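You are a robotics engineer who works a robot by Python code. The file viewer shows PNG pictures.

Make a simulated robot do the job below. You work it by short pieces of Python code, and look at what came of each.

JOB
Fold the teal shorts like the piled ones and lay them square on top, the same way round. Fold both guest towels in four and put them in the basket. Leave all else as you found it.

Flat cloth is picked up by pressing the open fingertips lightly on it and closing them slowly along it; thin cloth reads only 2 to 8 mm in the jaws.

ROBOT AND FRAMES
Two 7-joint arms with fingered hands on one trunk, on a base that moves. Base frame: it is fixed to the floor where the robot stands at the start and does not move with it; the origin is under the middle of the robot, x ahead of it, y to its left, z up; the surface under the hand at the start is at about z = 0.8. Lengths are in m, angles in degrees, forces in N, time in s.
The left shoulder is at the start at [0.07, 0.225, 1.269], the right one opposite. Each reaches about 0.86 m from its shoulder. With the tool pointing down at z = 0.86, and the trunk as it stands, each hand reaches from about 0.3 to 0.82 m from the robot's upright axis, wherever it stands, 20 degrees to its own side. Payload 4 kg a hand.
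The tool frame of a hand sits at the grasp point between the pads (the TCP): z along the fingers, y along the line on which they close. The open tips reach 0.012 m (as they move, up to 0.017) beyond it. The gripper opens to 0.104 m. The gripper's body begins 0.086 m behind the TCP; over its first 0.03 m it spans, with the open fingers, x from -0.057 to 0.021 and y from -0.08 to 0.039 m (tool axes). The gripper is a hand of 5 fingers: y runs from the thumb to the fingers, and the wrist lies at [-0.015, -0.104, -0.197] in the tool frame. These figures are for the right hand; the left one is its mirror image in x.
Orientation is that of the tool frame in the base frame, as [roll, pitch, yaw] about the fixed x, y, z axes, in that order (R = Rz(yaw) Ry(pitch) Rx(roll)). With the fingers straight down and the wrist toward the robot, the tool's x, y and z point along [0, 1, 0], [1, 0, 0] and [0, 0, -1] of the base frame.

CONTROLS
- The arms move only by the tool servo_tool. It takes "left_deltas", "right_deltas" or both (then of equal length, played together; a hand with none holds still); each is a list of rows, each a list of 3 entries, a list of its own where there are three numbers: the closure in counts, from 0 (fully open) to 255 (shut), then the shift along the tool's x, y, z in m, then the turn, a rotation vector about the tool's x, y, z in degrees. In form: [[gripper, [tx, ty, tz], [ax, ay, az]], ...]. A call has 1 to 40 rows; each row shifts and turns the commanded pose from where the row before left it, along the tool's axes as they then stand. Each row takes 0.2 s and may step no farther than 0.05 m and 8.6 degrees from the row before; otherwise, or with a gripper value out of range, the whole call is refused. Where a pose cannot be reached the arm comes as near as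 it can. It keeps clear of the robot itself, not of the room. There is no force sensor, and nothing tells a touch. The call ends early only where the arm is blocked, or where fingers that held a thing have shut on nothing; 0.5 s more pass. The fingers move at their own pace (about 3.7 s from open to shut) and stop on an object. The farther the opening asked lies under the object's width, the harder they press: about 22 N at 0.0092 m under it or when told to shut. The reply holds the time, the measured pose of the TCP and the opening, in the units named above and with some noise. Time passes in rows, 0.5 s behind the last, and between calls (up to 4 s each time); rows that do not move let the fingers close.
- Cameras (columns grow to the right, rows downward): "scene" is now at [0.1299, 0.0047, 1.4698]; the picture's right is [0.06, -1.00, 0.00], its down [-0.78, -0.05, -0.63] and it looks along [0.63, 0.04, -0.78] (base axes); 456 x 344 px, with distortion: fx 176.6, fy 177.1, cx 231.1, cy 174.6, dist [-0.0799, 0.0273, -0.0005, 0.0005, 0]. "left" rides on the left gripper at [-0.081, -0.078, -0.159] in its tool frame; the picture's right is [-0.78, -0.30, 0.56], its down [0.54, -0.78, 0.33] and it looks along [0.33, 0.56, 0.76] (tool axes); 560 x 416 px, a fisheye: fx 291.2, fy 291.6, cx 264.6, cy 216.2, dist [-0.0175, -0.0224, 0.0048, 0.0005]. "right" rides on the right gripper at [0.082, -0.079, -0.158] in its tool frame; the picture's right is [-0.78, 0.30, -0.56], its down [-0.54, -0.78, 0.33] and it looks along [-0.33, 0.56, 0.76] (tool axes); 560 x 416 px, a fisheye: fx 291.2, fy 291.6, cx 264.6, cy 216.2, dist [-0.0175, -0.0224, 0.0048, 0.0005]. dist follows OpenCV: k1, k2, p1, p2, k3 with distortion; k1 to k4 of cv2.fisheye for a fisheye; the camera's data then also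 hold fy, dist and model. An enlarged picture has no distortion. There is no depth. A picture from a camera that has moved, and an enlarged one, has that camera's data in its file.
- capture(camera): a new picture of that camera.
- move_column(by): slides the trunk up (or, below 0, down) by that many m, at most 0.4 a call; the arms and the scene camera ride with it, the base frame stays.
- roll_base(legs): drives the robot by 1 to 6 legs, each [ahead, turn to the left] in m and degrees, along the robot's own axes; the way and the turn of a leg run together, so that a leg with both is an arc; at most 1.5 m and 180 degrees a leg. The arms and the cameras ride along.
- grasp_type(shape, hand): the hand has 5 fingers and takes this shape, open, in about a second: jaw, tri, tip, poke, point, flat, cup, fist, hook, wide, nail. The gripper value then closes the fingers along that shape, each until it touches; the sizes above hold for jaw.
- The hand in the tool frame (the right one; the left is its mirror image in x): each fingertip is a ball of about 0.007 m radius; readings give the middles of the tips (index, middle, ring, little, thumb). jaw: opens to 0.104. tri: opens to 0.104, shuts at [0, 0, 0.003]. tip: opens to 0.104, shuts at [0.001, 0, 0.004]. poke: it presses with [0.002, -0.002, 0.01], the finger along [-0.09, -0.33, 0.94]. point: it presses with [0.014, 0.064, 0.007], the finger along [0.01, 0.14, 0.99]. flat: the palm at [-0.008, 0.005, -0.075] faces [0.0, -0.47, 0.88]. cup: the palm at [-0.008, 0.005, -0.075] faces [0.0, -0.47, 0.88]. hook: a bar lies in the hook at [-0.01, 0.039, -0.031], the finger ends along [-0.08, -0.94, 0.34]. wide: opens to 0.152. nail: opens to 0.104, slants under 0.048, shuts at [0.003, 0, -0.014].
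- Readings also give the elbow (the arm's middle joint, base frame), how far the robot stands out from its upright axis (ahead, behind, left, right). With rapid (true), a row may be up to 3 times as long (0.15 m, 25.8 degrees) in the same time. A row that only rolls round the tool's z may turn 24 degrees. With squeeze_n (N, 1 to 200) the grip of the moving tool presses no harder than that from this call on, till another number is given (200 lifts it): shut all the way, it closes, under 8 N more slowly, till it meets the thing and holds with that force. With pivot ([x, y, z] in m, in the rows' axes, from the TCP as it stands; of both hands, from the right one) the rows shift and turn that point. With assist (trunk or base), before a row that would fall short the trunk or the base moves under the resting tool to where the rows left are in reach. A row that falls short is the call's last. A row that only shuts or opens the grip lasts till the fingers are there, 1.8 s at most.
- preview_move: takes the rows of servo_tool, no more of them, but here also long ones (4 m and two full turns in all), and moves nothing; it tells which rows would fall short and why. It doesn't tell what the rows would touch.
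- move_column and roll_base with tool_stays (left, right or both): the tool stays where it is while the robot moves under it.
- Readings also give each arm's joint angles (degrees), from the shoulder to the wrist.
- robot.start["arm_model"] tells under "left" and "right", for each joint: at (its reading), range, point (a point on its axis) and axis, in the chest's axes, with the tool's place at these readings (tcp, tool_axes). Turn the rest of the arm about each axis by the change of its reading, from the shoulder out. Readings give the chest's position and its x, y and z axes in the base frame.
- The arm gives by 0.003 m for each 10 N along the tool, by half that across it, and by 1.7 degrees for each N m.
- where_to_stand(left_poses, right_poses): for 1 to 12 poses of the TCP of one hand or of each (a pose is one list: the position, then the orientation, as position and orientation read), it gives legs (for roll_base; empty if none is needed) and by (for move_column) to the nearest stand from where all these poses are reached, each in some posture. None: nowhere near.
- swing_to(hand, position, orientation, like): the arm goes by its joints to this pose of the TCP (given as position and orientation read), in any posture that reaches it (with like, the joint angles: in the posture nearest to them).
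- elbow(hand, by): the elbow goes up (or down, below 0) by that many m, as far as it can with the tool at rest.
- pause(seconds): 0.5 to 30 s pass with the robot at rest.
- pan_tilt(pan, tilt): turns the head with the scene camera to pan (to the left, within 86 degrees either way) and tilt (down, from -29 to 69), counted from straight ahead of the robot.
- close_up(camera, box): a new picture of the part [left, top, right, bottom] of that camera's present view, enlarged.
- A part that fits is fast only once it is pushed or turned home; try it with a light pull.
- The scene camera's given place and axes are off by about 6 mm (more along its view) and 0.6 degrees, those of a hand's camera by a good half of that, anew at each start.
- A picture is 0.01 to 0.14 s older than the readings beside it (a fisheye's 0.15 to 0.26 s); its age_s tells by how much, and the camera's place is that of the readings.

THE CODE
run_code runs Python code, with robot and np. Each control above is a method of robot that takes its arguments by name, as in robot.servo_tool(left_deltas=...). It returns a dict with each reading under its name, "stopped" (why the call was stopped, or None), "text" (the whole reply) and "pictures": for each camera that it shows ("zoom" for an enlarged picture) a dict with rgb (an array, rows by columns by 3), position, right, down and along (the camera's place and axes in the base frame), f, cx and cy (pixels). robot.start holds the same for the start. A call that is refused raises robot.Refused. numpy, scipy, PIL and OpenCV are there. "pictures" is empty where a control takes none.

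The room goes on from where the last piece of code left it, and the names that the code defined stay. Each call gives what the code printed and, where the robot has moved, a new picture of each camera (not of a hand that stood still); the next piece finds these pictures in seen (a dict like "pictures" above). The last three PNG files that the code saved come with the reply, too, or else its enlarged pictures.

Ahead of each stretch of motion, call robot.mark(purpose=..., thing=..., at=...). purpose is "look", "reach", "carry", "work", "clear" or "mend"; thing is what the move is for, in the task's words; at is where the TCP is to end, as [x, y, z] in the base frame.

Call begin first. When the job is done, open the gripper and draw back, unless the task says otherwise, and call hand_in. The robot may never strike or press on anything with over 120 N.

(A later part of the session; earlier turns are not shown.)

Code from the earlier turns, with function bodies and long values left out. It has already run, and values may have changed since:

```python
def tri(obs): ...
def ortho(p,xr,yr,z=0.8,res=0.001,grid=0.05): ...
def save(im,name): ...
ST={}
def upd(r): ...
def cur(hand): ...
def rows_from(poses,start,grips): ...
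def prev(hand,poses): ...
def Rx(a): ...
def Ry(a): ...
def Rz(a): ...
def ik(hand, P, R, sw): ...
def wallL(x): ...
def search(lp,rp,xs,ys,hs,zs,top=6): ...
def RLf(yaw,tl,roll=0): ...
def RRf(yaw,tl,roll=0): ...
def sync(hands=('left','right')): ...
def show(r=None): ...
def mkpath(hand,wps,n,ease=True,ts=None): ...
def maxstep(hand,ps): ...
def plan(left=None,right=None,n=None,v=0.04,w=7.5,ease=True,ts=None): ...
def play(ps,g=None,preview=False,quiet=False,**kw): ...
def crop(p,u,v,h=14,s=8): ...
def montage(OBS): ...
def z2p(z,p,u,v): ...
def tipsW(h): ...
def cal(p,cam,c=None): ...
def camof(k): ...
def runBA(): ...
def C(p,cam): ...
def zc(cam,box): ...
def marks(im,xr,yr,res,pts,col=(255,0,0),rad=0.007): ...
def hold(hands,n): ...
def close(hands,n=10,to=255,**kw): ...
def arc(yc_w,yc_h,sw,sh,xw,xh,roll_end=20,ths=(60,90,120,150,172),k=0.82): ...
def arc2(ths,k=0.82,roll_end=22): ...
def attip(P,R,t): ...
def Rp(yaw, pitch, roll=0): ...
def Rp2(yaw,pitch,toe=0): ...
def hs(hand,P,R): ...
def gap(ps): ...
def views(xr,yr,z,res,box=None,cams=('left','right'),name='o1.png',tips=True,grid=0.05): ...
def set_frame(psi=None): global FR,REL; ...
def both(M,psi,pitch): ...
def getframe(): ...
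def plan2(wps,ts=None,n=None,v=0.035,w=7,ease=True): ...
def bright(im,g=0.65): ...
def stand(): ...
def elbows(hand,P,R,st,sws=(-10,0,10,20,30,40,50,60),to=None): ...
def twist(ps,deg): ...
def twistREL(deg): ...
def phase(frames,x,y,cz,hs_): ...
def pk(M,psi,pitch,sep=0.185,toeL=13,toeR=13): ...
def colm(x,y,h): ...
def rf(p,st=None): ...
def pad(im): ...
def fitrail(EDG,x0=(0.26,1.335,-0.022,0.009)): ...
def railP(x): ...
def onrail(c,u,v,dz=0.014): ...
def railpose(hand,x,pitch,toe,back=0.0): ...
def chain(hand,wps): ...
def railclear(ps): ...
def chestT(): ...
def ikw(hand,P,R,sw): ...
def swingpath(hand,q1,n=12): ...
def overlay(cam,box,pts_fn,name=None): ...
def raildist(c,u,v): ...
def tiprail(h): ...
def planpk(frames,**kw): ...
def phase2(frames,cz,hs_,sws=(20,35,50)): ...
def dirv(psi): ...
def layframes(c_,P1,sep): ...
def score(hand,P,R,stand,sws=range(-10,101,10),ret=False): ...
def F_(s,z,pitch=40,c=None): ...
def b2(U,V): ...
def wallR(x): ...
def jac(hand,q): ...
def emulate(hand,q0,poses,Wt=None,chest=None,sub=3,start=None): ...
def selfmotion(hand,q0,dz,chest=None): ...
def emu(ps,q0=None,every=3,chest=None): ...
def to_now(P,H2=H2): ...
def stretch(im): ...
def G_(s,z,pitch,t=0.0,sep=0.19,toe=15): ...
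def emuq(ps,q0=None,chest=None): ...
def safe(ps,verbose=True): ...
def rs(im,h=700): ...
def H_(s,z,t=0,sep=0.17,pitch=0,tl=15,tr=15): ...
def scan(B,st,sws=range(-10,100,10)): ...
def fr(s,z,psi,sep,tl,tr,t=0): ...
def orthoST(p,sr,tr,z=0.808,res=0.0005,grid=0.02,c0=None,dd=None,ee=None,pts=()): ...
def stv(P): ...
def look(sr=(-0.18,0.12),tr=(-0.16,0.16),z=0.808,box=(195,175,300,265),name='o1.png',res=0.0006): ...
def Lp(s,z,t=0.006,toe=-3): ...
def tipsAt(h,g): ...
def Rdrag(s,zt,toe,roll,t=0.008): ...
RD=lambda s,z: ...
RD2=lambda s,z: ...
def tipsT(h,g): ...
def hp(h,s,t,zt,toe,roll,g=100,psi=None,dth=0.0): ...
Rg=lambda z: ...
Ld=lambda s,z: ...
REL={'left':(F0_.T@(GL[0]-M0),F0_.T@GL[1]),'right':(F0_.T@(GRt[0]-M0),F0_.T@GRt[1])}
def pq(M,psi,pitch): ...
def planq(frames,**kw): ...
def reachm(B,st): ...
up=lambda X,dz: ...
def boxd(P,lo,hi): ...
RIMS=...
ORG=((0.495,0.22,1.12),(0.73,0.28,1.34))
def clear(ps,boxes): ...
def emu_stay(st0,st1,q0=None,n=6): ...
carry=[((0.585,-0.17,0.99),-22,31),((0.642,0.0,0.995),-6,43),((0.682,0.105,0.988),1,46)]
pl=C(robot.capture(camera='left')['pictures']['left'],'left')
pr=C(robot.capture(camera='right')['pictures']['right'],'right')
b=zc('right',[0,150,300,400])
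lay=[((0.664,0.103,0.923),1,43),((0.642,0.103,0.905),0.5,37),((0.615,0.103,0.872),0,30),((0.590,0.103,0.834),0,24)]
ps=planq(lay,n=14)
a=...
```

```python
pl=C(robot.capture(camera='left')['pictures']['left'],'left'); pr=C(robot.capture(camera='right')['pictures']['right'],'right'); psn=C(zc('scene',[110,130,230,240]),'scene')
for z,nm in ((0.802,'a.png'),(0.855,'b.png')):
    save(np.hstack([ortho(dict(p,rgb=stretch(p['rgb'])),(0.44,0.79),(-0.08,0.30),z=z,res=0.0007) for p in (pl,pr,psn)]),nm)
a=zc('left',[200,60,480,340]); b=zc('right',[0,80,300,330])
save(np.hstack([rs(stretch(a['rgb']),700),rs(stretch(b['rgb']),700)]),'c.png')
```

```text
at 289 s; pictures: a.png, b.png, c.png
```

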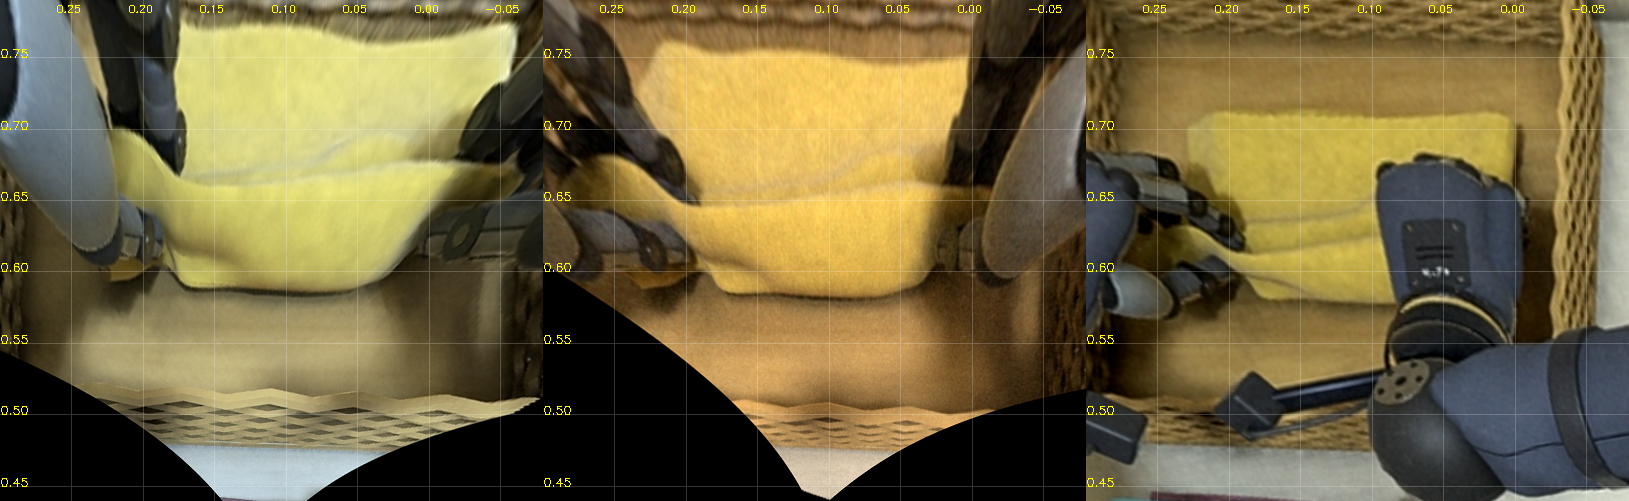

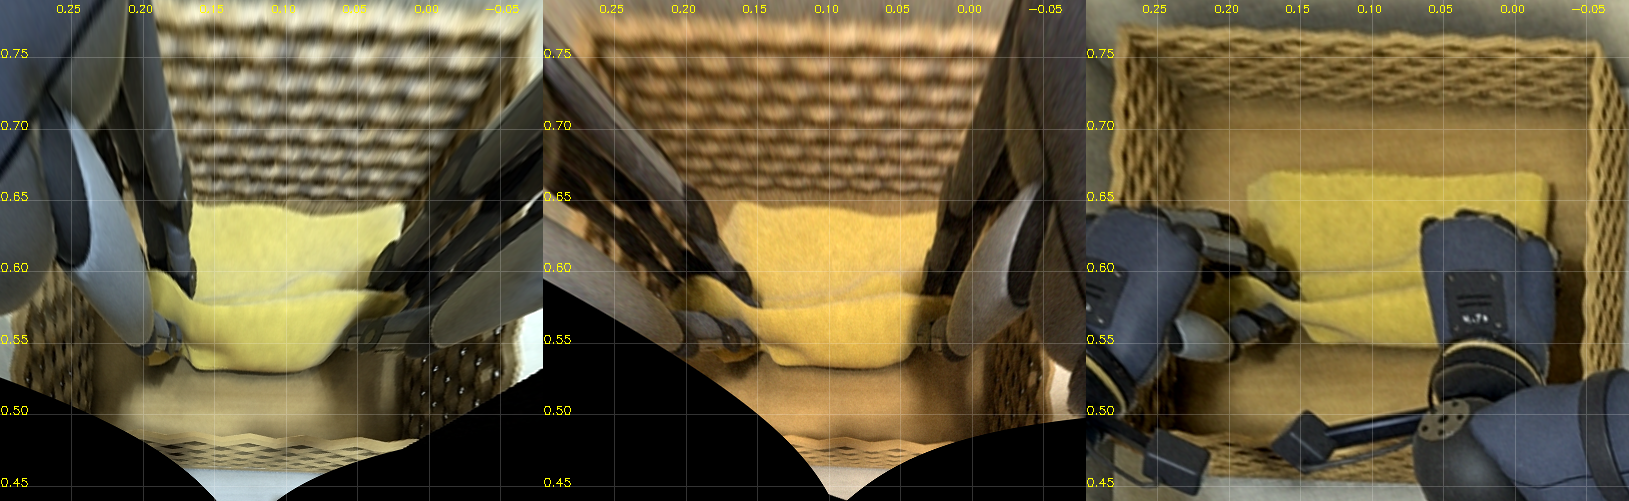

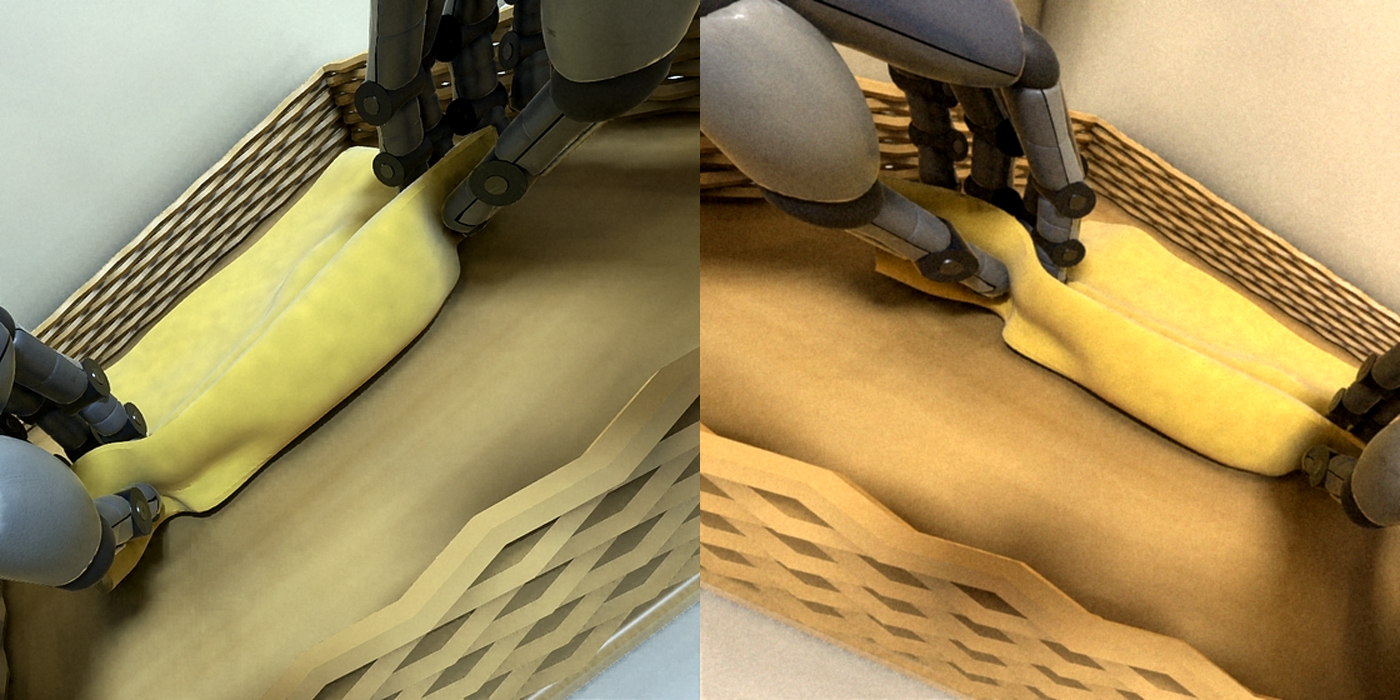

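```python
zl=C(zc('left',[330,60,430,140]),'left'); zr=C(zc('right',[70,85,170,165]),'right'); zs=C(zc('scene',[138,155,202,195]),'scene')
print(zl['rgb'].shape,zs['rgb'].shape)
save(np.hstack([stretch(zl['rgb']),stretch(zr['rgb'])]),'a.png'); save(rs(stretch(zs['rgb']),zs['rgb'].shape[0]*2),'b.png')
ims=[]
for z in (0.815,0.825,0.835):
    ims.append(np.hstack([ortho(dict(p,rgb=stretch(p['rgb'])),(0.55,0.75),(-0.05,0.27),z=z,res=0.0007) for p in (pl,pr,psn)]))
save(np.vstack(ims),'c.png')
```

```text
(560, 560, 3) (347, 456, 3)
at 289 s; pictures: a.png, b.png, c.png
```

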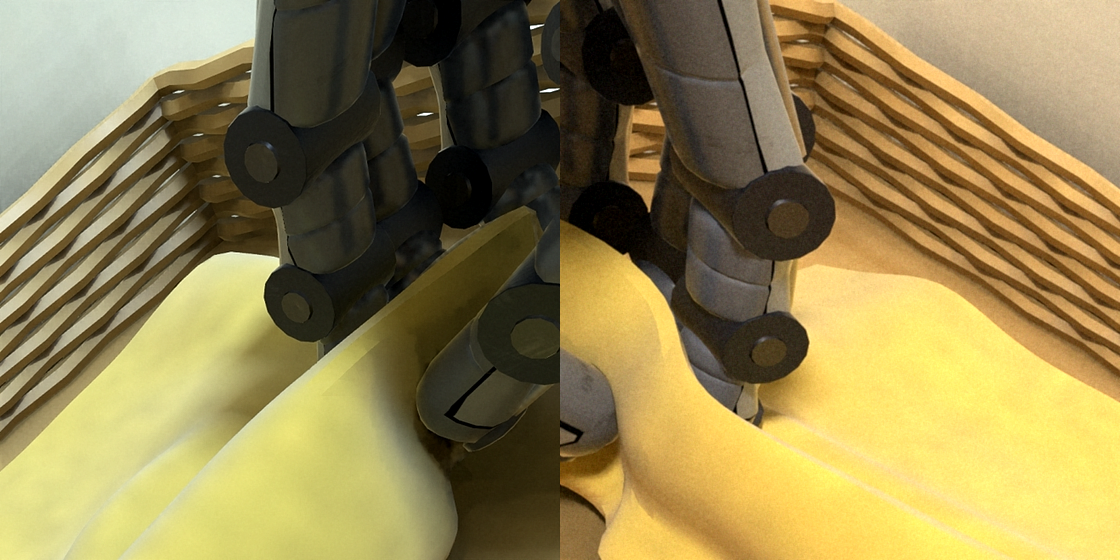

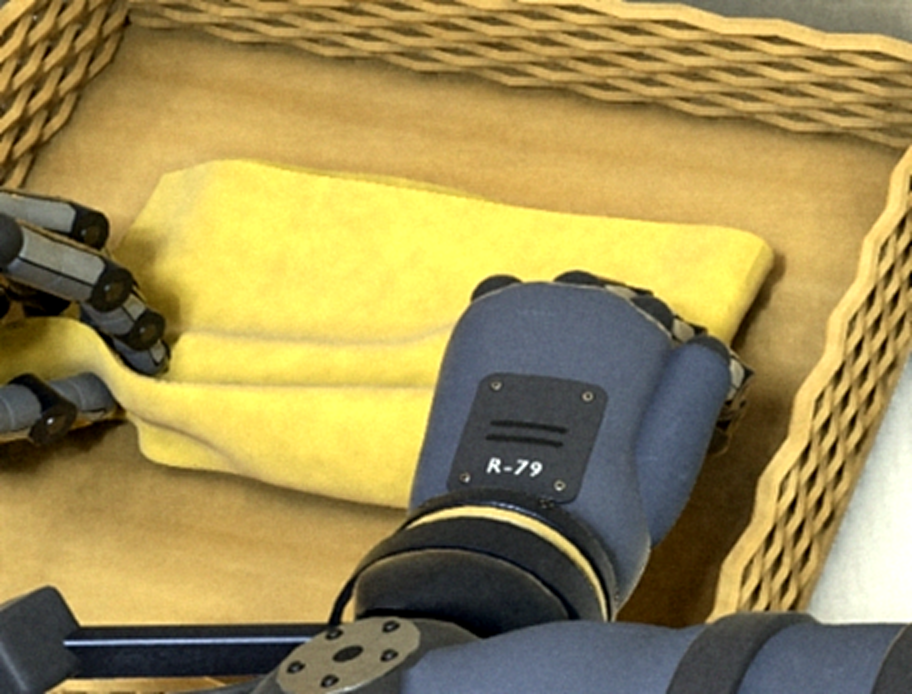

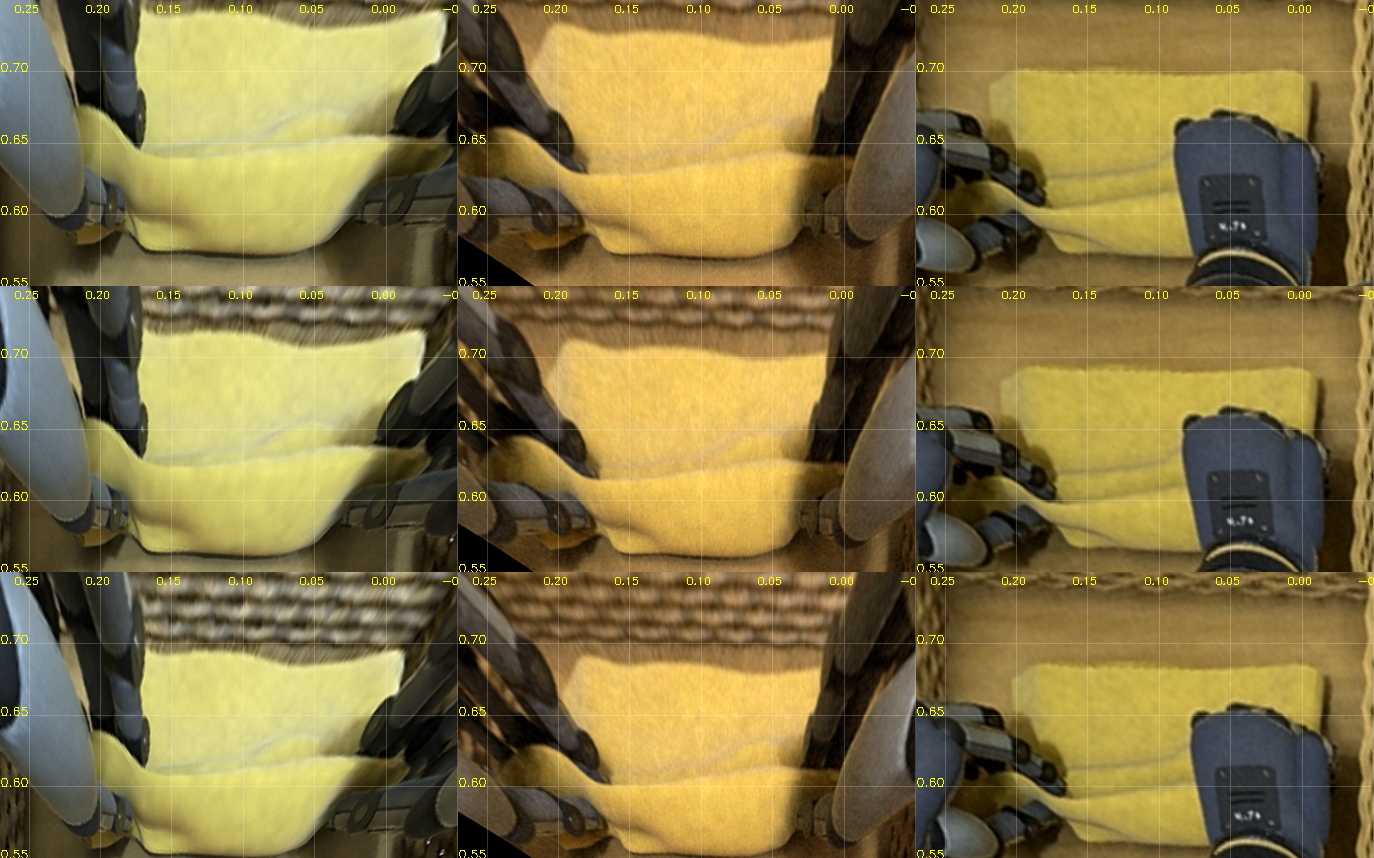

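```python
rel=[((0.580,0.103,0.837),0,24),((0.568,0.103,0.843),0,23),((0.560,0.10,0.872),0,23),((0.545,0.085,0.93),2,26)]
ps=planq(rel,n=15,ts=[4/15,8/15,11/15,1],ease=False)
print('rim',clear(ps,RIMS),clear(ps,[ORG])['left'].min())
g=np.interp(np.arange(1,16),[0,8,13],[255,155,115])
if safe(ps):
    robot.mark(purpose='clear',thing='yellow guest towel',at=ps['left'][-1][0].round(3).tolist())
    play(ps,g={'left':g,'right':g})
    pl=C(robot.capture(camera='left')['pictures']['left'],'left'); pr=C(robot.capture(camera='right')['pictures']['right'],'right'); psn=C(zc('scene',[110,130,230,240]),'scene')
    save(np.hstack([ortho(dict(p,rgb=stretch(p['rgb'])),(0.50,0.77),(-0.06,0.28),z=0.832,res=0.00065) for p in (pl,pr,psn)]),'a.png')
    a=zc('left',[240,120,540,400]); b=zc('right',[0,150,300,410])
    save(np.hstack([rs(stretch(a['rgb']),700),rs(stretch(b['rgb']),700)]),'c.png')
```

```text
rim {'left': array([0.011, 0.009, 0.007, 0.005, 0.004, 0.003, 0.002, 0.003, 0.007,
       0.014, 0.013, 0.015, 0.022, 0.034, 0.048]), 'right': array([ 0.007,  0.005,  0.003,  0.001,  0.   , -0.001, -0.001, -0.001,
        0.004,  0.012,  0.011,  0.014,  0.022,  0.033,  0.048])} 0.057
left elbow clearance to centre 0.15 end [0.065 0.209 1.108] [ 34.  56. -46.  88. 100. -25. -42.]
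right elbow clearance to centre 0.219 end [ 0.442 -0.36   1.05 ] [ 49.  -5. -83.  82. -17. -94.  97.]
left [0.5413 0.1662 0.9297] [153.4, 0.4, 74.3] w 0.0561 g 115 err mm [-0.9 -0.3 -0.2] q [33.9, 56.3, -46.4, 87.9, 100.8, -24.6, -42.6] elb [0.065, 0.209, 1.109]
right [0.547  0.0034 0.9297] [151.9, -7.6, 98.7] w 0.0555 g 115 err mm [-0.8 -0.1 -0.4] q [52.0, -4.7, -87.0, 82.0, -13.5, -95.5, 100.7] elb [0.451, -0.355, 1.063]
base [0.0784, -0.3213, 22.7] chest [0.0793, -0.3178, 1.2632] t 292.7
at 293 s; pictures: scene, right, left, a.png, c.png
```

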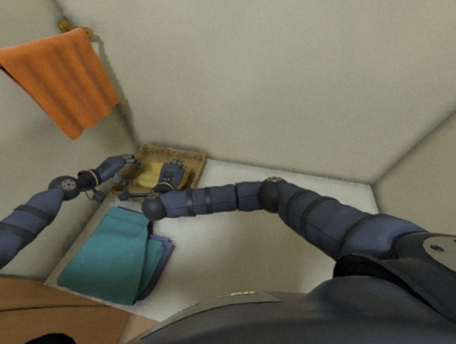

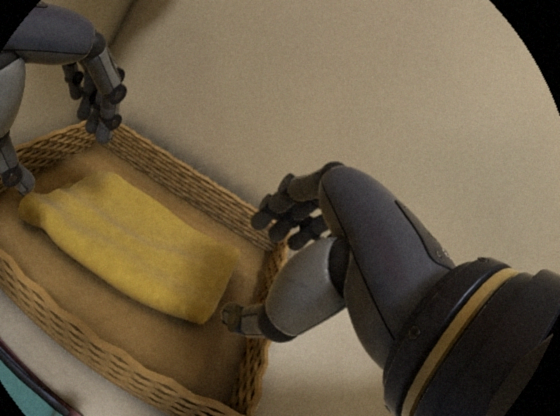

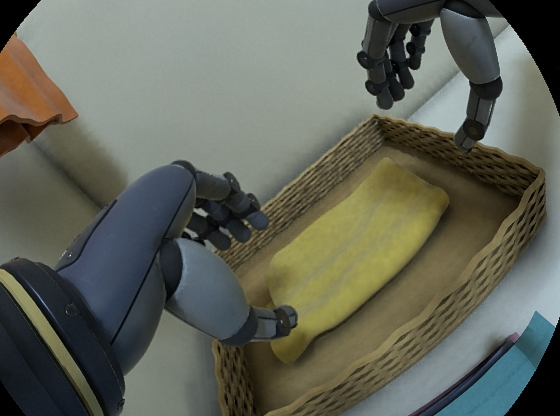

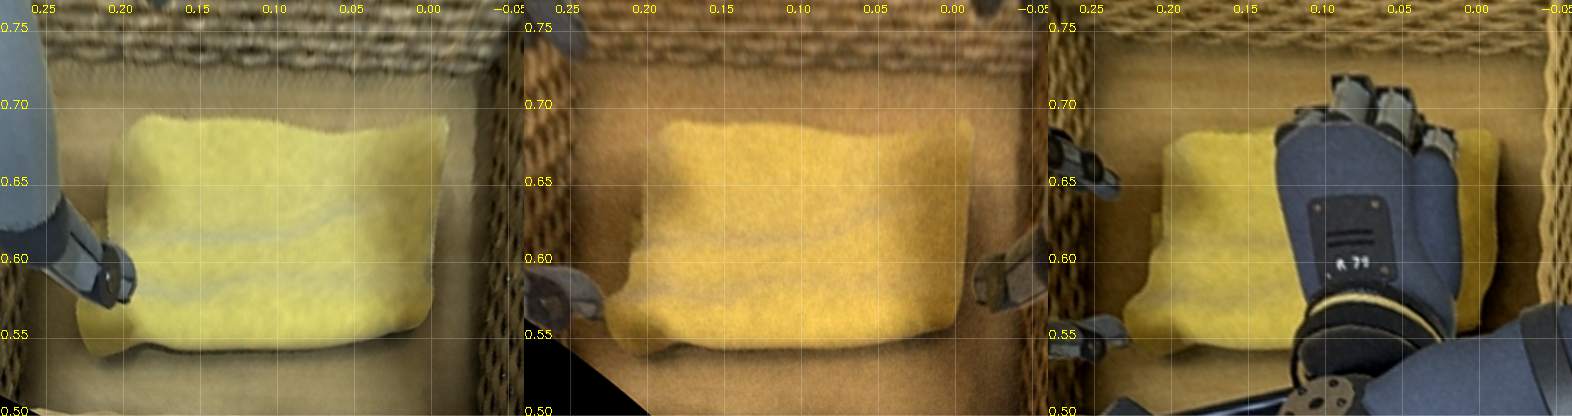

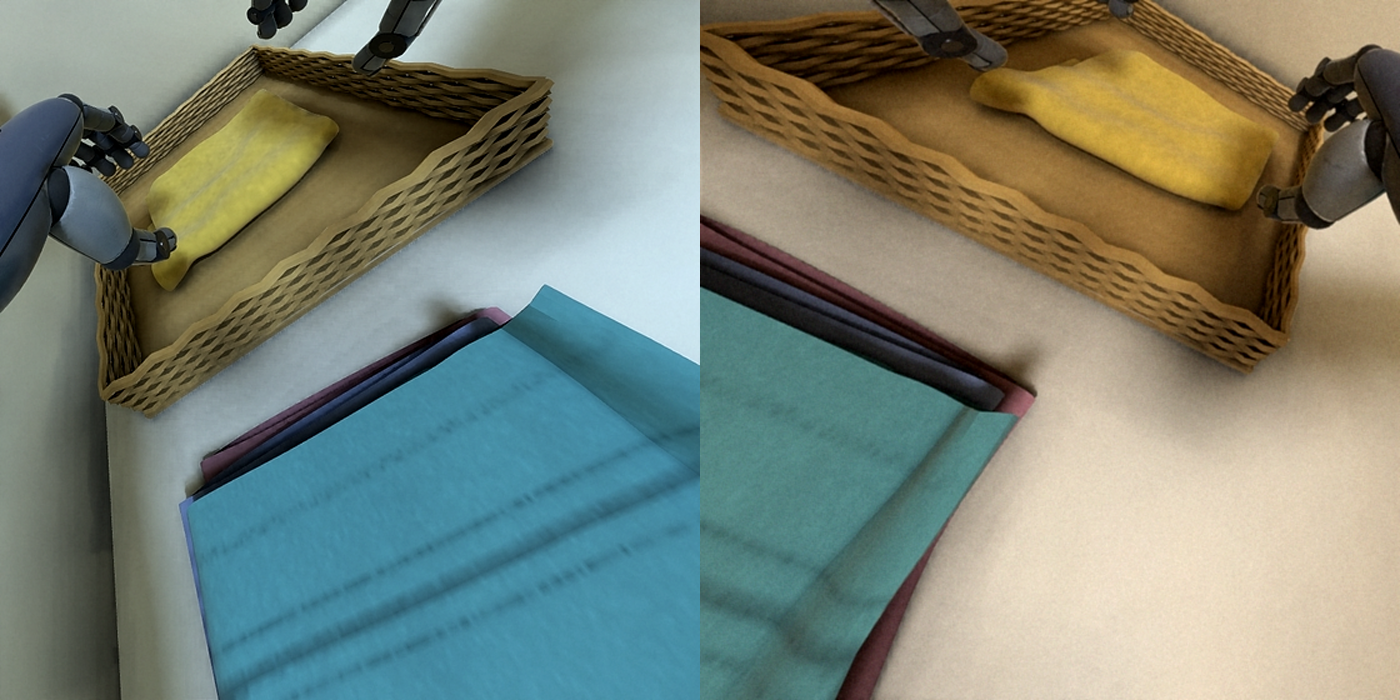

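```python
a=zc('left',[360,140,470,250]); b=zc('right',[170,225,280,335]); a2=zc('left',[245,250,345,370]); b2=zc('right',[10,160,130,260]); s_=zc('scene',[135,158,200,200])
save(np.hstack([rs(stretch(a['rgb']),700),rs(stretch(b['rgb']),700)]),'a.png'); save(np.hstack([rs(stretch(a2['rgb']),700),rs(stretch(b2['rgb']),700)]),'b.png'); save(rs(stretch(s_['rgb']),800),'c.png')
```

```text
at 293 s; pictures: a.png, b.png, c.png
```

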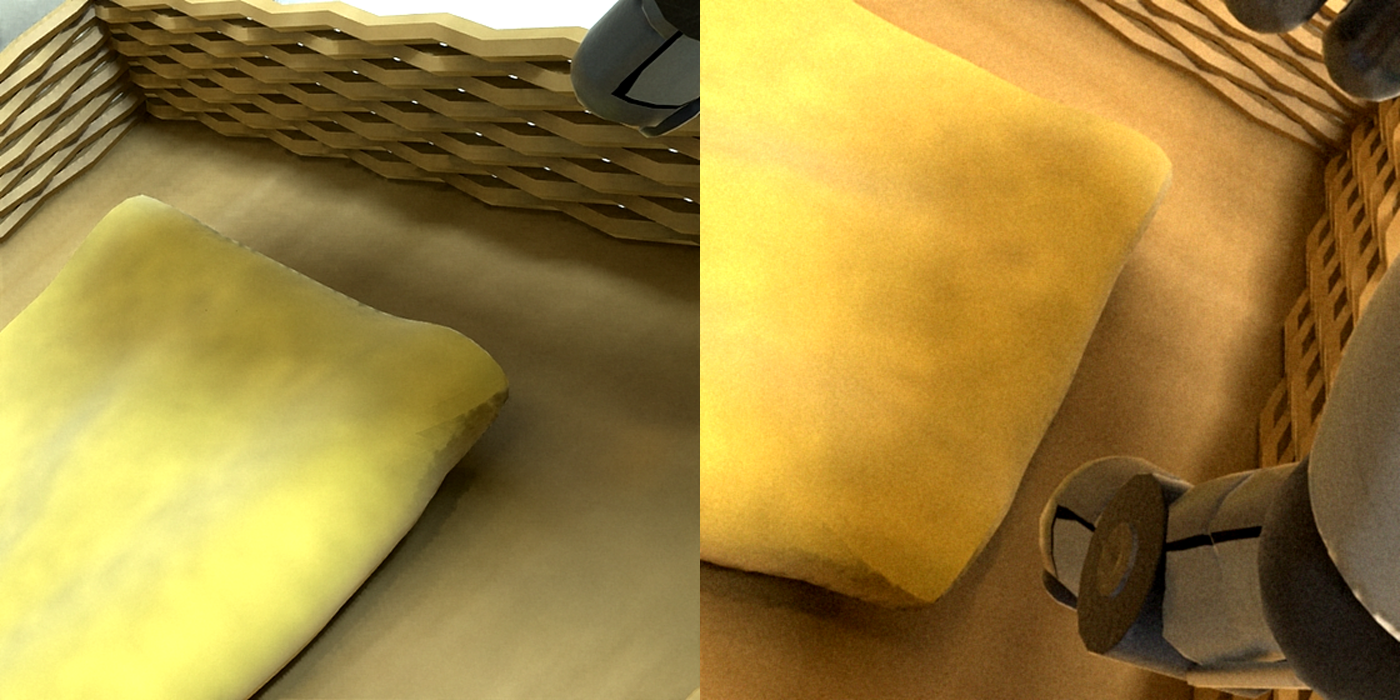

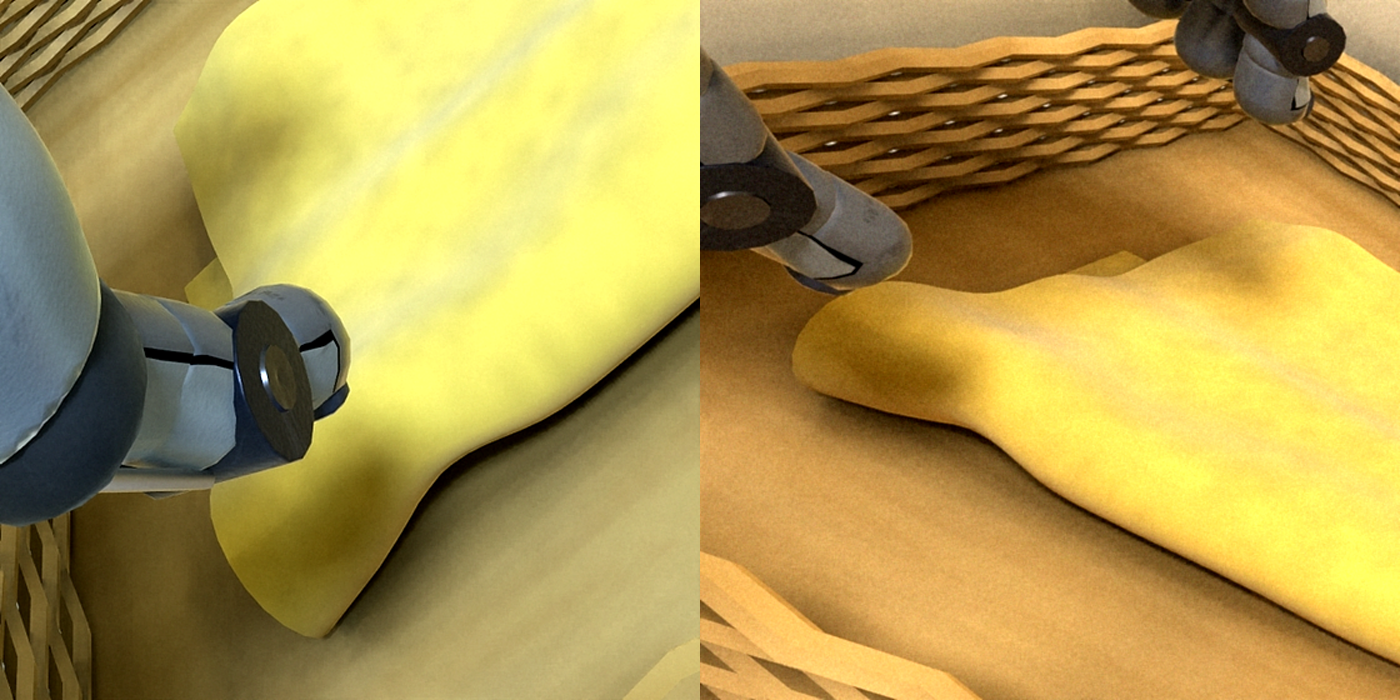

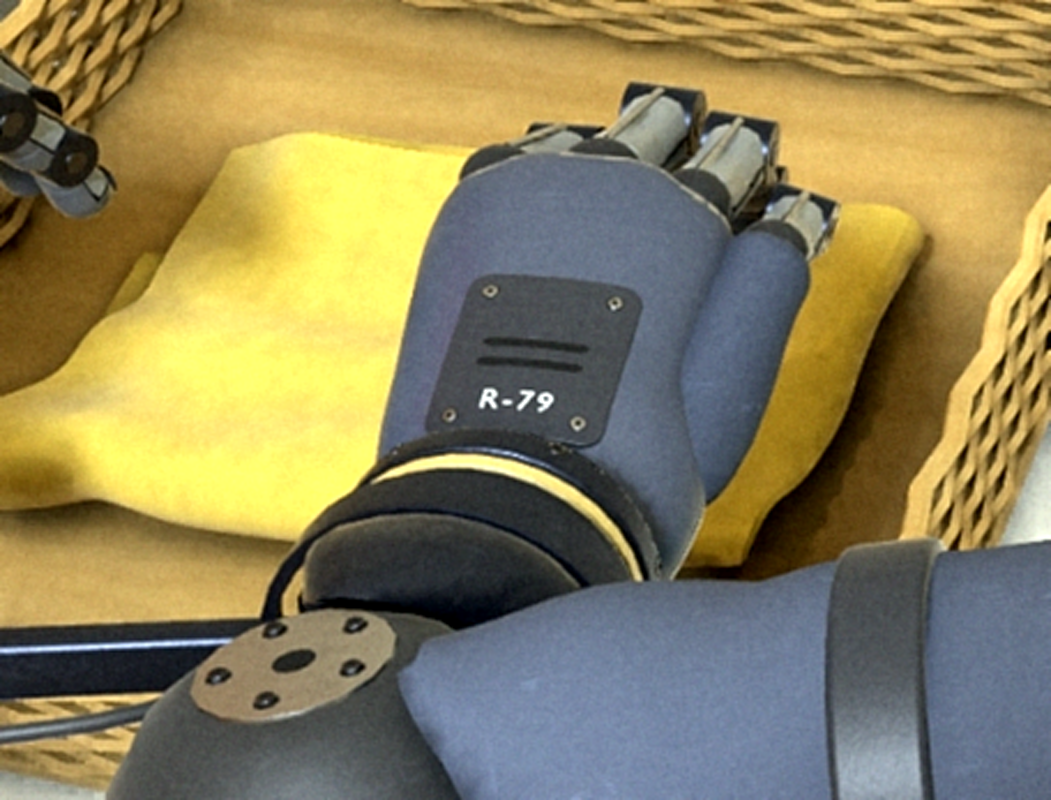

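```python
k=560/700
A2=C(a2,'left'); B2=C(b2,'right'); A1=C(a,'left'); B1=C(b,'right'); S1=C(s_,'scene'); ks=s_['rgb'].shape[0]/800
print(a2['rgb'].shape)
for nm,p,q,s in (('bottom corner',(186,290),(425,251),(146,252)),('top corner',(175,133),(545,226),(232,149))):
    print(nm,tri([(A2,p[0]*k,p[1]*k),(B2,q[0]*k,q[1]*k)]),tri([(A2,p[0]*k,p[1]*k),(B2,q[0]*k,q[1]*k),(S1,s[0]*ks,s[1]*ks)]))
print('far right corner',tri([(A1,138*k,196*k),(B1,468*k,160*k)]))
print('near right corner',tri([(A1,508*k,395*k),(B1,235*k,603*k)]))
print('floor corner',tri([(A1,147*k,117*k),(B1,630*k,150*k)]))
```

```text
(560, 560, 3)
bottom corner (array([0.66394253, 0.23537528, 0.79782387]), array([0.0003, 0.0003])) (array([0.64658573, 0.22678656, 0.81209638]), array([0.0019, 0.0028, 0.0017]))
top corner (array([0.69144808, 0.21408135, 0.8152507 ]), array([0.0022, 0.0022])) (array([0.67963692, 0.20978904, 0.82397574]), array([0.0022, 0.0031, 0.0013]))
far right corner (array([ 0.69746196, -0.01369263,  0.82640906]), array([0.0006, 0.0006]))
near right corner (array([ 0.5761812 , -0.00398278,  0.81147545]), array([0.0004, 0.0004]))
floor corner (array([ 0.77605985, -0.0643566 ,  0.79881795]), array([0.0012, 0.0012]))
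at 293 s; pictures: none, as the robot has not moved
```

```python
import time
def mkREL(sep,toeL,toeR,roll,g=140):
    out={}
    for h,toe in (('left',toeL),('right',toeR)):
        P,R=hp(h,0,0,0.8,toe,roll,g=g,psi=0.0); out[h]=(np.array([0,(sep/2 if h=='left' else -sep/2),0]),R)
    return out
REL_old=REL; REL=mkREL(0.15,11,9,10)
B=pq((0.551,0.097,0.826),-1,9); print(gap({h:[v] for h,v in B.items()}))
for h in B: print(h,(tipsT(h,150)@B[h][1].T+B[h][0]).round(4))
RIMS=[((0.466,-0.07,0.8),(0.484,0.283,0.86)),((0.75,-0.07,0.8),(0.77,0.283,0.86)),((0.468,-0.07,0.8),(0.77,-0.05,0.86)),((0.468,0.268,0.8),(0.77,0.288,0.86))]
print(clear({h:[v] for h,v in B.items()},RIMS))
st=stand()
for M,pit in (((0.551,0.097,0.826),9),((0.571,0.097,0.828),9),((0.56,0.097,0.94),25),((0.575,0.097,0.89),18),((0.62,0.097,0.86),8),((0.66,0.097,0.842),0),((0.66,0.097,0.842),8),((0.68,0.097,0.85),5)):
    B=pq(M,-1,pit); print(M,pit,reachm(B,st),reachm(B,(st[0],st[1],st[2],1.2)),clear({h:[v] for h,v in B.items()},[ORG])['left'])
```

```text
[0.022]
left [[0.578  0.1599 0.8284]
 [0.5821 0.1759 0.826 ]
 [0.5853 0.1928 0.828 ]
 [0.5902 0.2087 0.8379]
 [0.5261 0.1779 0.8173]]
right [[ 0.5762  0.0323  0.8285]
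 [ 0.5791  0.0161  0.8259]
 [ 0.5812 -0.001   0.8279]
 [ 0.585  -0.0173  0.8377]
 [ 0.5232  0.018   0.8173]]
{'left': array([0.004]), 'right': array([0.002])}
(0.551, 0.097, 0.826) 9 [(63, 65), (15, 64)] [(69, 74), (17, 74)] [0.097]
(0.571, 0.097, 0.828) 9 [(58, 60), (16, 62)] [(68, 70), (18, 71)] [0.086]
(0.56, 0.097, 0.94) 25 [(61, 82), (16, 78)] [(55, 88), (17, 84)] [0.047]
(0.575, 0.097, 0.89) 18 [(67, 72), (17, 71)] [(64, 79), (18, 78)] [0.063]
(0.62, 0.097, 0.86) 8 [(49, 51), (17, 59)] [(58, 60), (20, 68)] [0.042]
(0.66, 0.097, 0.842) 0 [(-99, None), (15, 44)] [(31, 33), (19, 55)] [0.044]
(0.66, 0.097, 0.842) 8 [(25, 27), (15, 48)] [(41, 43), (19, 58)] [0.06]
(0.68, 0.097, 0.85) 5 [(-99, None), (14, 43)] [(28, 30), (18, 54)] [0.046]
at 293 s; pictures: none, as the robot has not moved
```

```python
ps=planq([((0.553,0.096,0.868),-1,13),((0.552,0.097,0.831),-1,9)],n=10)
print(clear(ps,RIMS),gap(ps).min())
def lookB(z=0.832,name='a.png',xr=(0.47,0.77),yr=(-0.06,0.28)):
    T=np.vstack([tipsW('left'),tipsW('right')])
    pics=[C(robot.capture(camera=c)['pictures'][c],c) for c in ('left','right')]+[C(zc('scene',[110,130,230,240]),'scene')]
    save(np.hstack([marks(ortho(dict(p,rgb=stretch(p['rgb'])),xr,yr,z=z,res=0.00065),xr,yr,0.00065,T) for p in pics]),name); return pics
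if safe(ps):
    robot.mark(purpose='mend',thing='yellow guest towel: take it by the fold to even the halves',at=ps['left'][-1][0].round(3).tolist())
    g=np.interp(np.arange(1,11),[0,4],[115,148]); play(ps,g={'left':g,'right':g})
    print(tipsW('left').round(4),tipsW('right').round(4)); pics=lookB()
```

```text
{'left': array([0.05 , 0.045, 0.038, 0.031, 0.024, 0.017, 0.012, 0.01 , 0.01 ,
       0.009]), 'right': array([0.05 , 0.045, 0.038, 0.03 , 0.022, 0.014, 0.009, 0.007, 0.007,
       0.006])} 0.021
left elbow clearance to centre 0.15 end [0.132 0.185 1.085] [ 41.  44. -54.  66.  98. -37. -40.]
right elbow clearance to centre 0.228 end [ 0.431 -0.347  1.048] [ 48.  -7. -83.  65.  -2. -77.  99.]
left [0.5526 0.1716 0.8314] [168.4, 8.4, 76.4] w 0.0444 g 148 err mm [-0.7 -0.4  0.4] q [40.9, 44.1, -52.6, 66.4, 97.3, -37.2, -40.4] elb [0.131, 0.184, 1.083]
right [0.5508 0.0225 0.8303] [168.4, -8.5, 99.1] w 0.0441 g 148 err mm [ 0.1  0.5 -0.7] q [49.8, -7.4, -85.5, 65.2, -0.2, -77.2, 100.9] elb [0.437, -0.345, 1.054]
base [0.0784, -0.3213, 22.7] chest [0.0795, -0.3178, 1.2625] t 295.1
[[0.5799 0.1586 0.8354]
 [0.583  0.1753 0.8314]
 [0.5869 0.1927 0.8329]
 [0.5911 0.2085 0.843 ]
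 [0.5241 0.1776 0.8222]] [[ 0.5791  0.0327  0.8327]
 [ 0.582   0.0164  0.8312]
 [ 0.5847 -0.001   0.8314]
 [ 0.585  -0.0173  0.8418]
 [ 0.5215  0.0189  0.8213]]
at 295 s; pictures: scene, right, left, a.png
```

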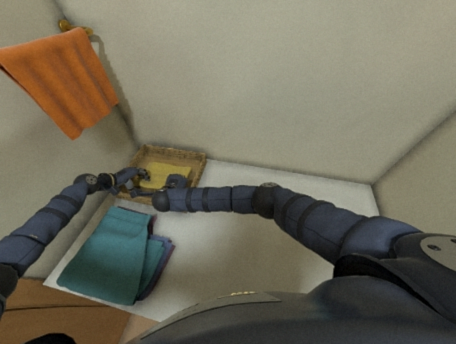

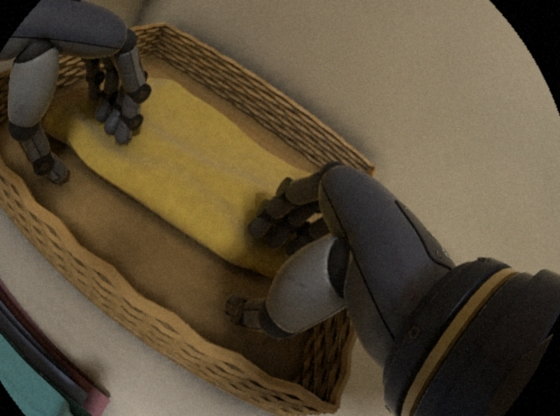

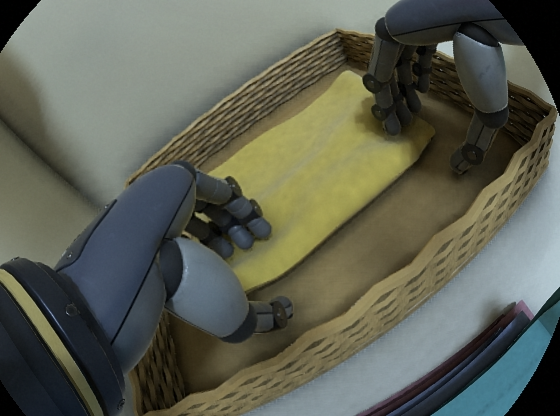

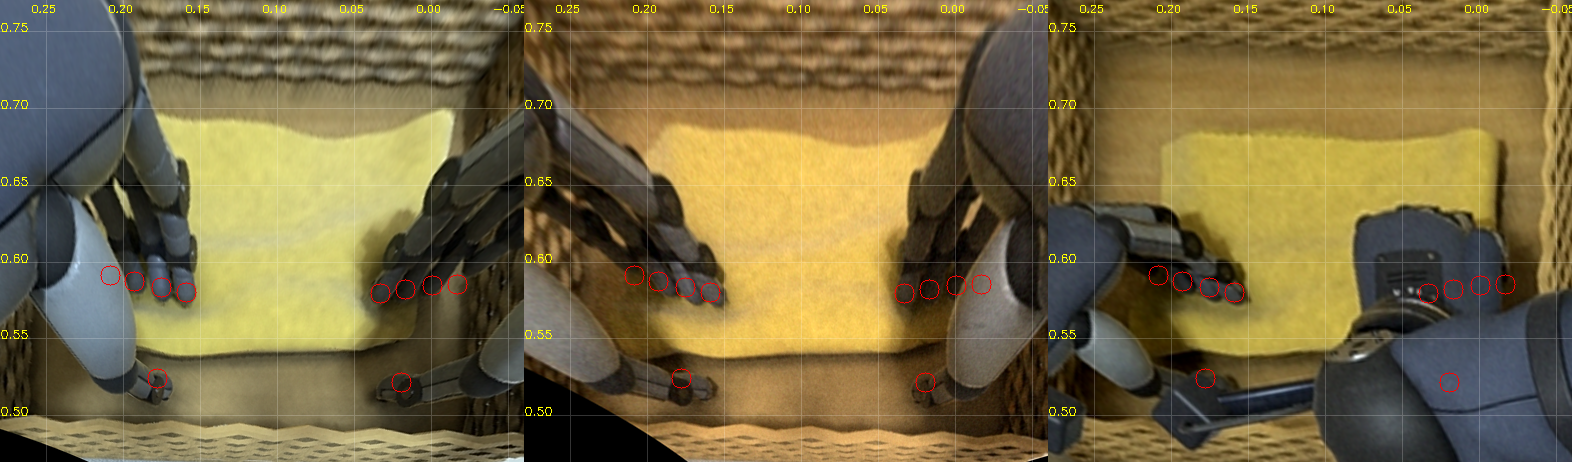

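```python
ps=planq([((0.555,0.097,0.8292),-1,9),((0.572,0.097,0.829),-1,9),((0.573,0.097,0.829),-1,9)],n=12,ts=[0.17,0.83,1],ease=False)
g=np.interp(np.arange(1,13),[0,10],[148,255])
play(ps,g={'left':g,'right':g},quiet=True); print(ST['left_grip_width'],ST['right_grip_width'])
ps=planq([((0.580,0.097,0.86),-1,12),((0.585,0.097,0.91),-1,18),((0.562,0.097,0.95),-1,24)],n=10)
print(clear(ps,[ORG])['left'])
if safe(ps):
    play(ps)
    a=zc('left',[200,60,540,400]); b=zc('right',[0,90,330,410]); s_=zc('scene',[115,140,215,225])
    save(np.hstack([rs(stretch(a['rgb']),700),rs(stretch(b['rgb']),700)]),'a.png'); save(rs(stretch(s_['rgb']),800),'c.png')
```

```text
0.009 0.0
[0.079 0.071 0.062 0.054 0.047 0.042 0.042 0.039 0.037 0.036]
left elbow clearance to centre 0.152 end [0.089 0.206 1.107] [ 39.  53. -45.  83. 101. -31. -39.]
right elbow clearance to centre 0.241 end [ 0.463 -0.342  1.089] [ 58.  -6. -87.  79.  -6. -93.  97.]
time_s: 299.4
left_position: [0.5828, 0.1727, 0.8735]
left_orientation: [163.9, 7.0, 75.9]
left_grip_width: 0.0088
left_shape: jaw
left_fingertips: [[-0.0071, 0.0143, 0.0034], [0.0116, 0.01, 0.0026], [0.0278, 0.0069, -0.0003], [0.0424, 0.0087, -0.0122], [-0.0023, -0.0018, -0.0006]]
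left_joint angles: [44.2, 43.8, -52.3, 67.4, 98.0, -36.2, -40.1]
left_elbow: [0.142, 0.187, 1.093]
right_position: [0.581, 0.0223, 0.8732]
right_orientation: [164.1, -7.6, 99.8]
right_grip_width: 0.0
right_shape: jaw
right_fingertips: [[0.0059, 0.0054, 0.004], [-0.0106, 0.003, 0.0045], [-0.0278, 0.0039, 0.0009], [-0.0421, 0.0062, -0.0127], [-0.0009, -0.0031, 0.0017]]
right_joint angles: [54.1, -5.8, -85.0, 68.1, 0.0, -79.8, 98.9]
right_elbow: [0.455, -0.3469, 1.073]
left joints allow a turn about the tool's z of: [50.0, -10.0]
right joints allow a turn about the tool's z of: [20.0, -90.0]
trunk travel left (down, up): [-0.758, 0.182]
robot x, y, heading: [0.0784, -0.3213, 22.7]
stands out: [0.7, 0.27, 0.52, 0.31]
chest position: [0.0798, -0.3176, 1.263]
chest axes: [[0.9224, 0.3863, -0.0002], [-0.3863, 0.9224, -0.0001], [0.0002, 0.0002, 1.0]]
head pan, tilt: [-12.0, 52.0]
stopped in row 4 (right hand): the held thing left the tool; the commanded pose is now the measured one
STOPPED: stopped in row 4 (right hand): the held thing left the tool; the commanded pose is now the measured one
left [0.5828 0.1727 0.8735] [163.9, 7.0, 75.9] w 0.0088 g 255 err mm [ 19.5   0.7 -76.5] q [44.2, 43.8, -52.3, 67.4, 98.0, -36.2, -40.1] elb [0.142, 0.187, 1.093]
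right [0.581  0.0223 0.8732] [164.1, -7.6, 99.8] w 0.0 g 255 err mm [ 20.3   0.3 -76.8] q [54.1, -5.8, -85.0, 68.1, 0.0, -79.8, 98.9] elb [0.455, -0.3469, 1.073]
base [0.0784, -0.3213, 22.7] chest [0.0798, -0.3176, 1.263] t 299.4
at 300 s; pictures: scene, right, left, a.png, c.png
```

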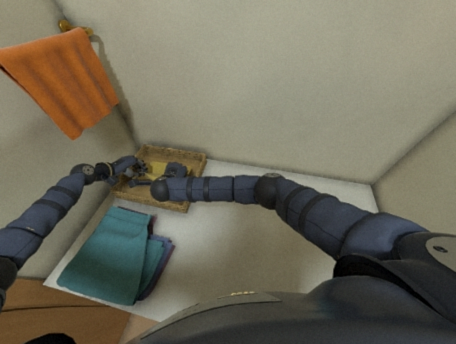

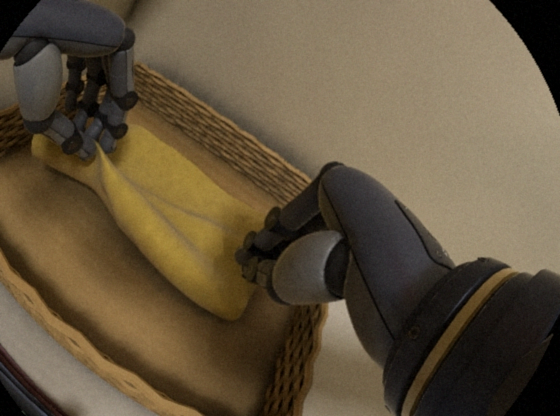

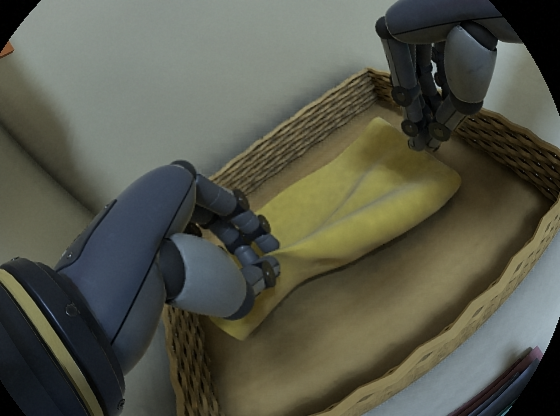

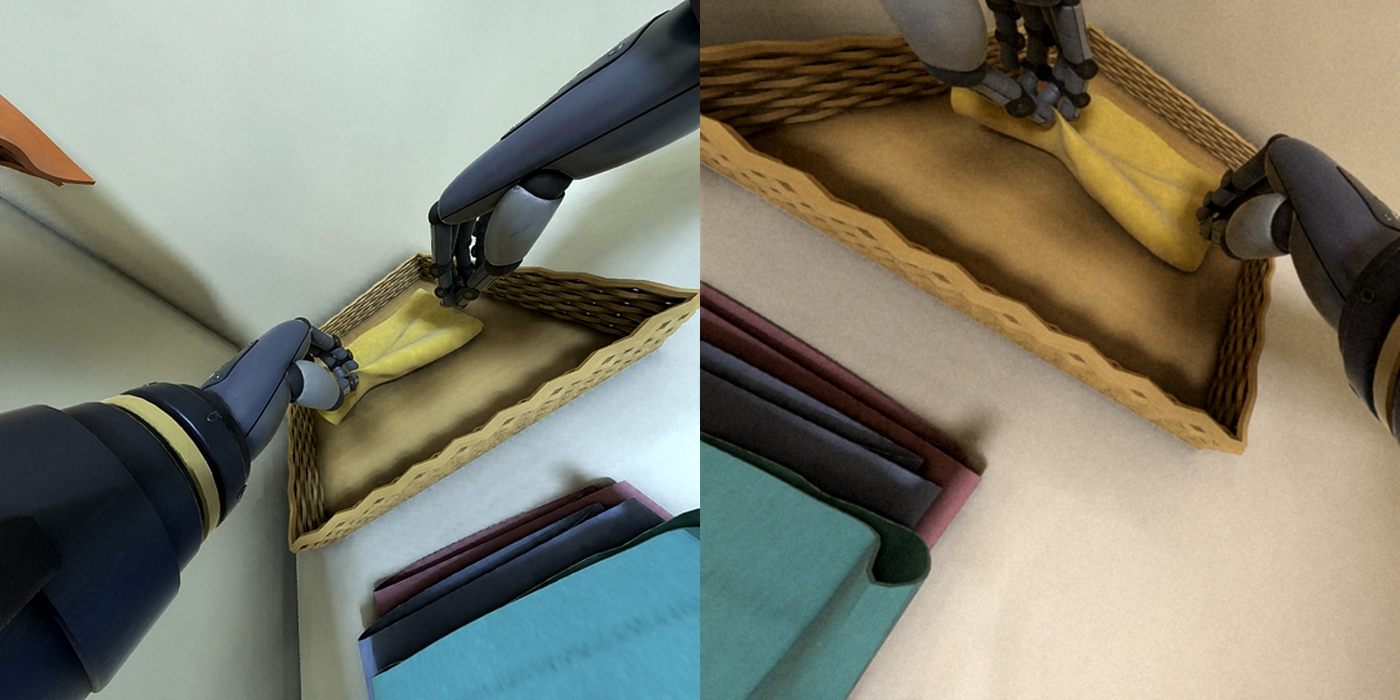

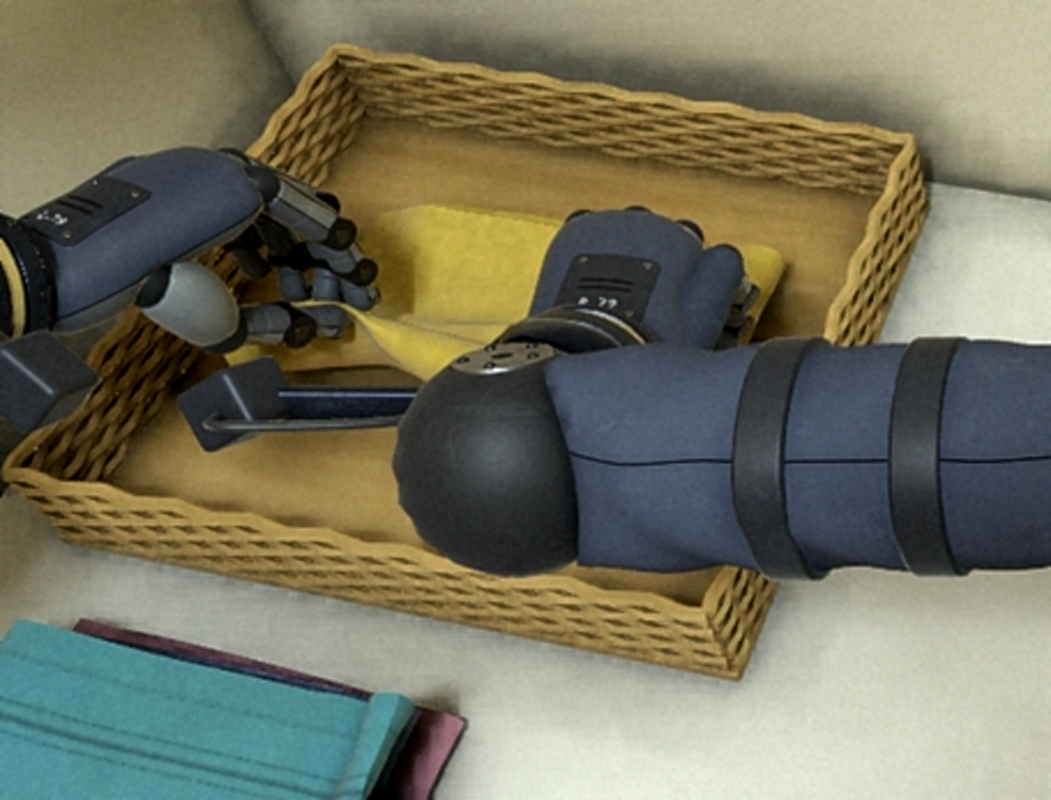

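```python
a=zc('left',[195,200,345,350]); b=zc('right',[20,100,170,250]); a2=zc('left',[330,100,480,250]); b2=zc('right',[140,190,290,340])
save(np.hstack([rs(stretch(a['rgb']),700),rs(stretch(b['rgb']),700)]),'b.png'); save(np.hstack([rs(stretch(a2['rgb']),700),rs(stretch(b2['rgb']),700)]),'c.png'); pics=lookB(z=0.828)
```

```text
at 300 s; pictures: b.png, c.png, a.png
```

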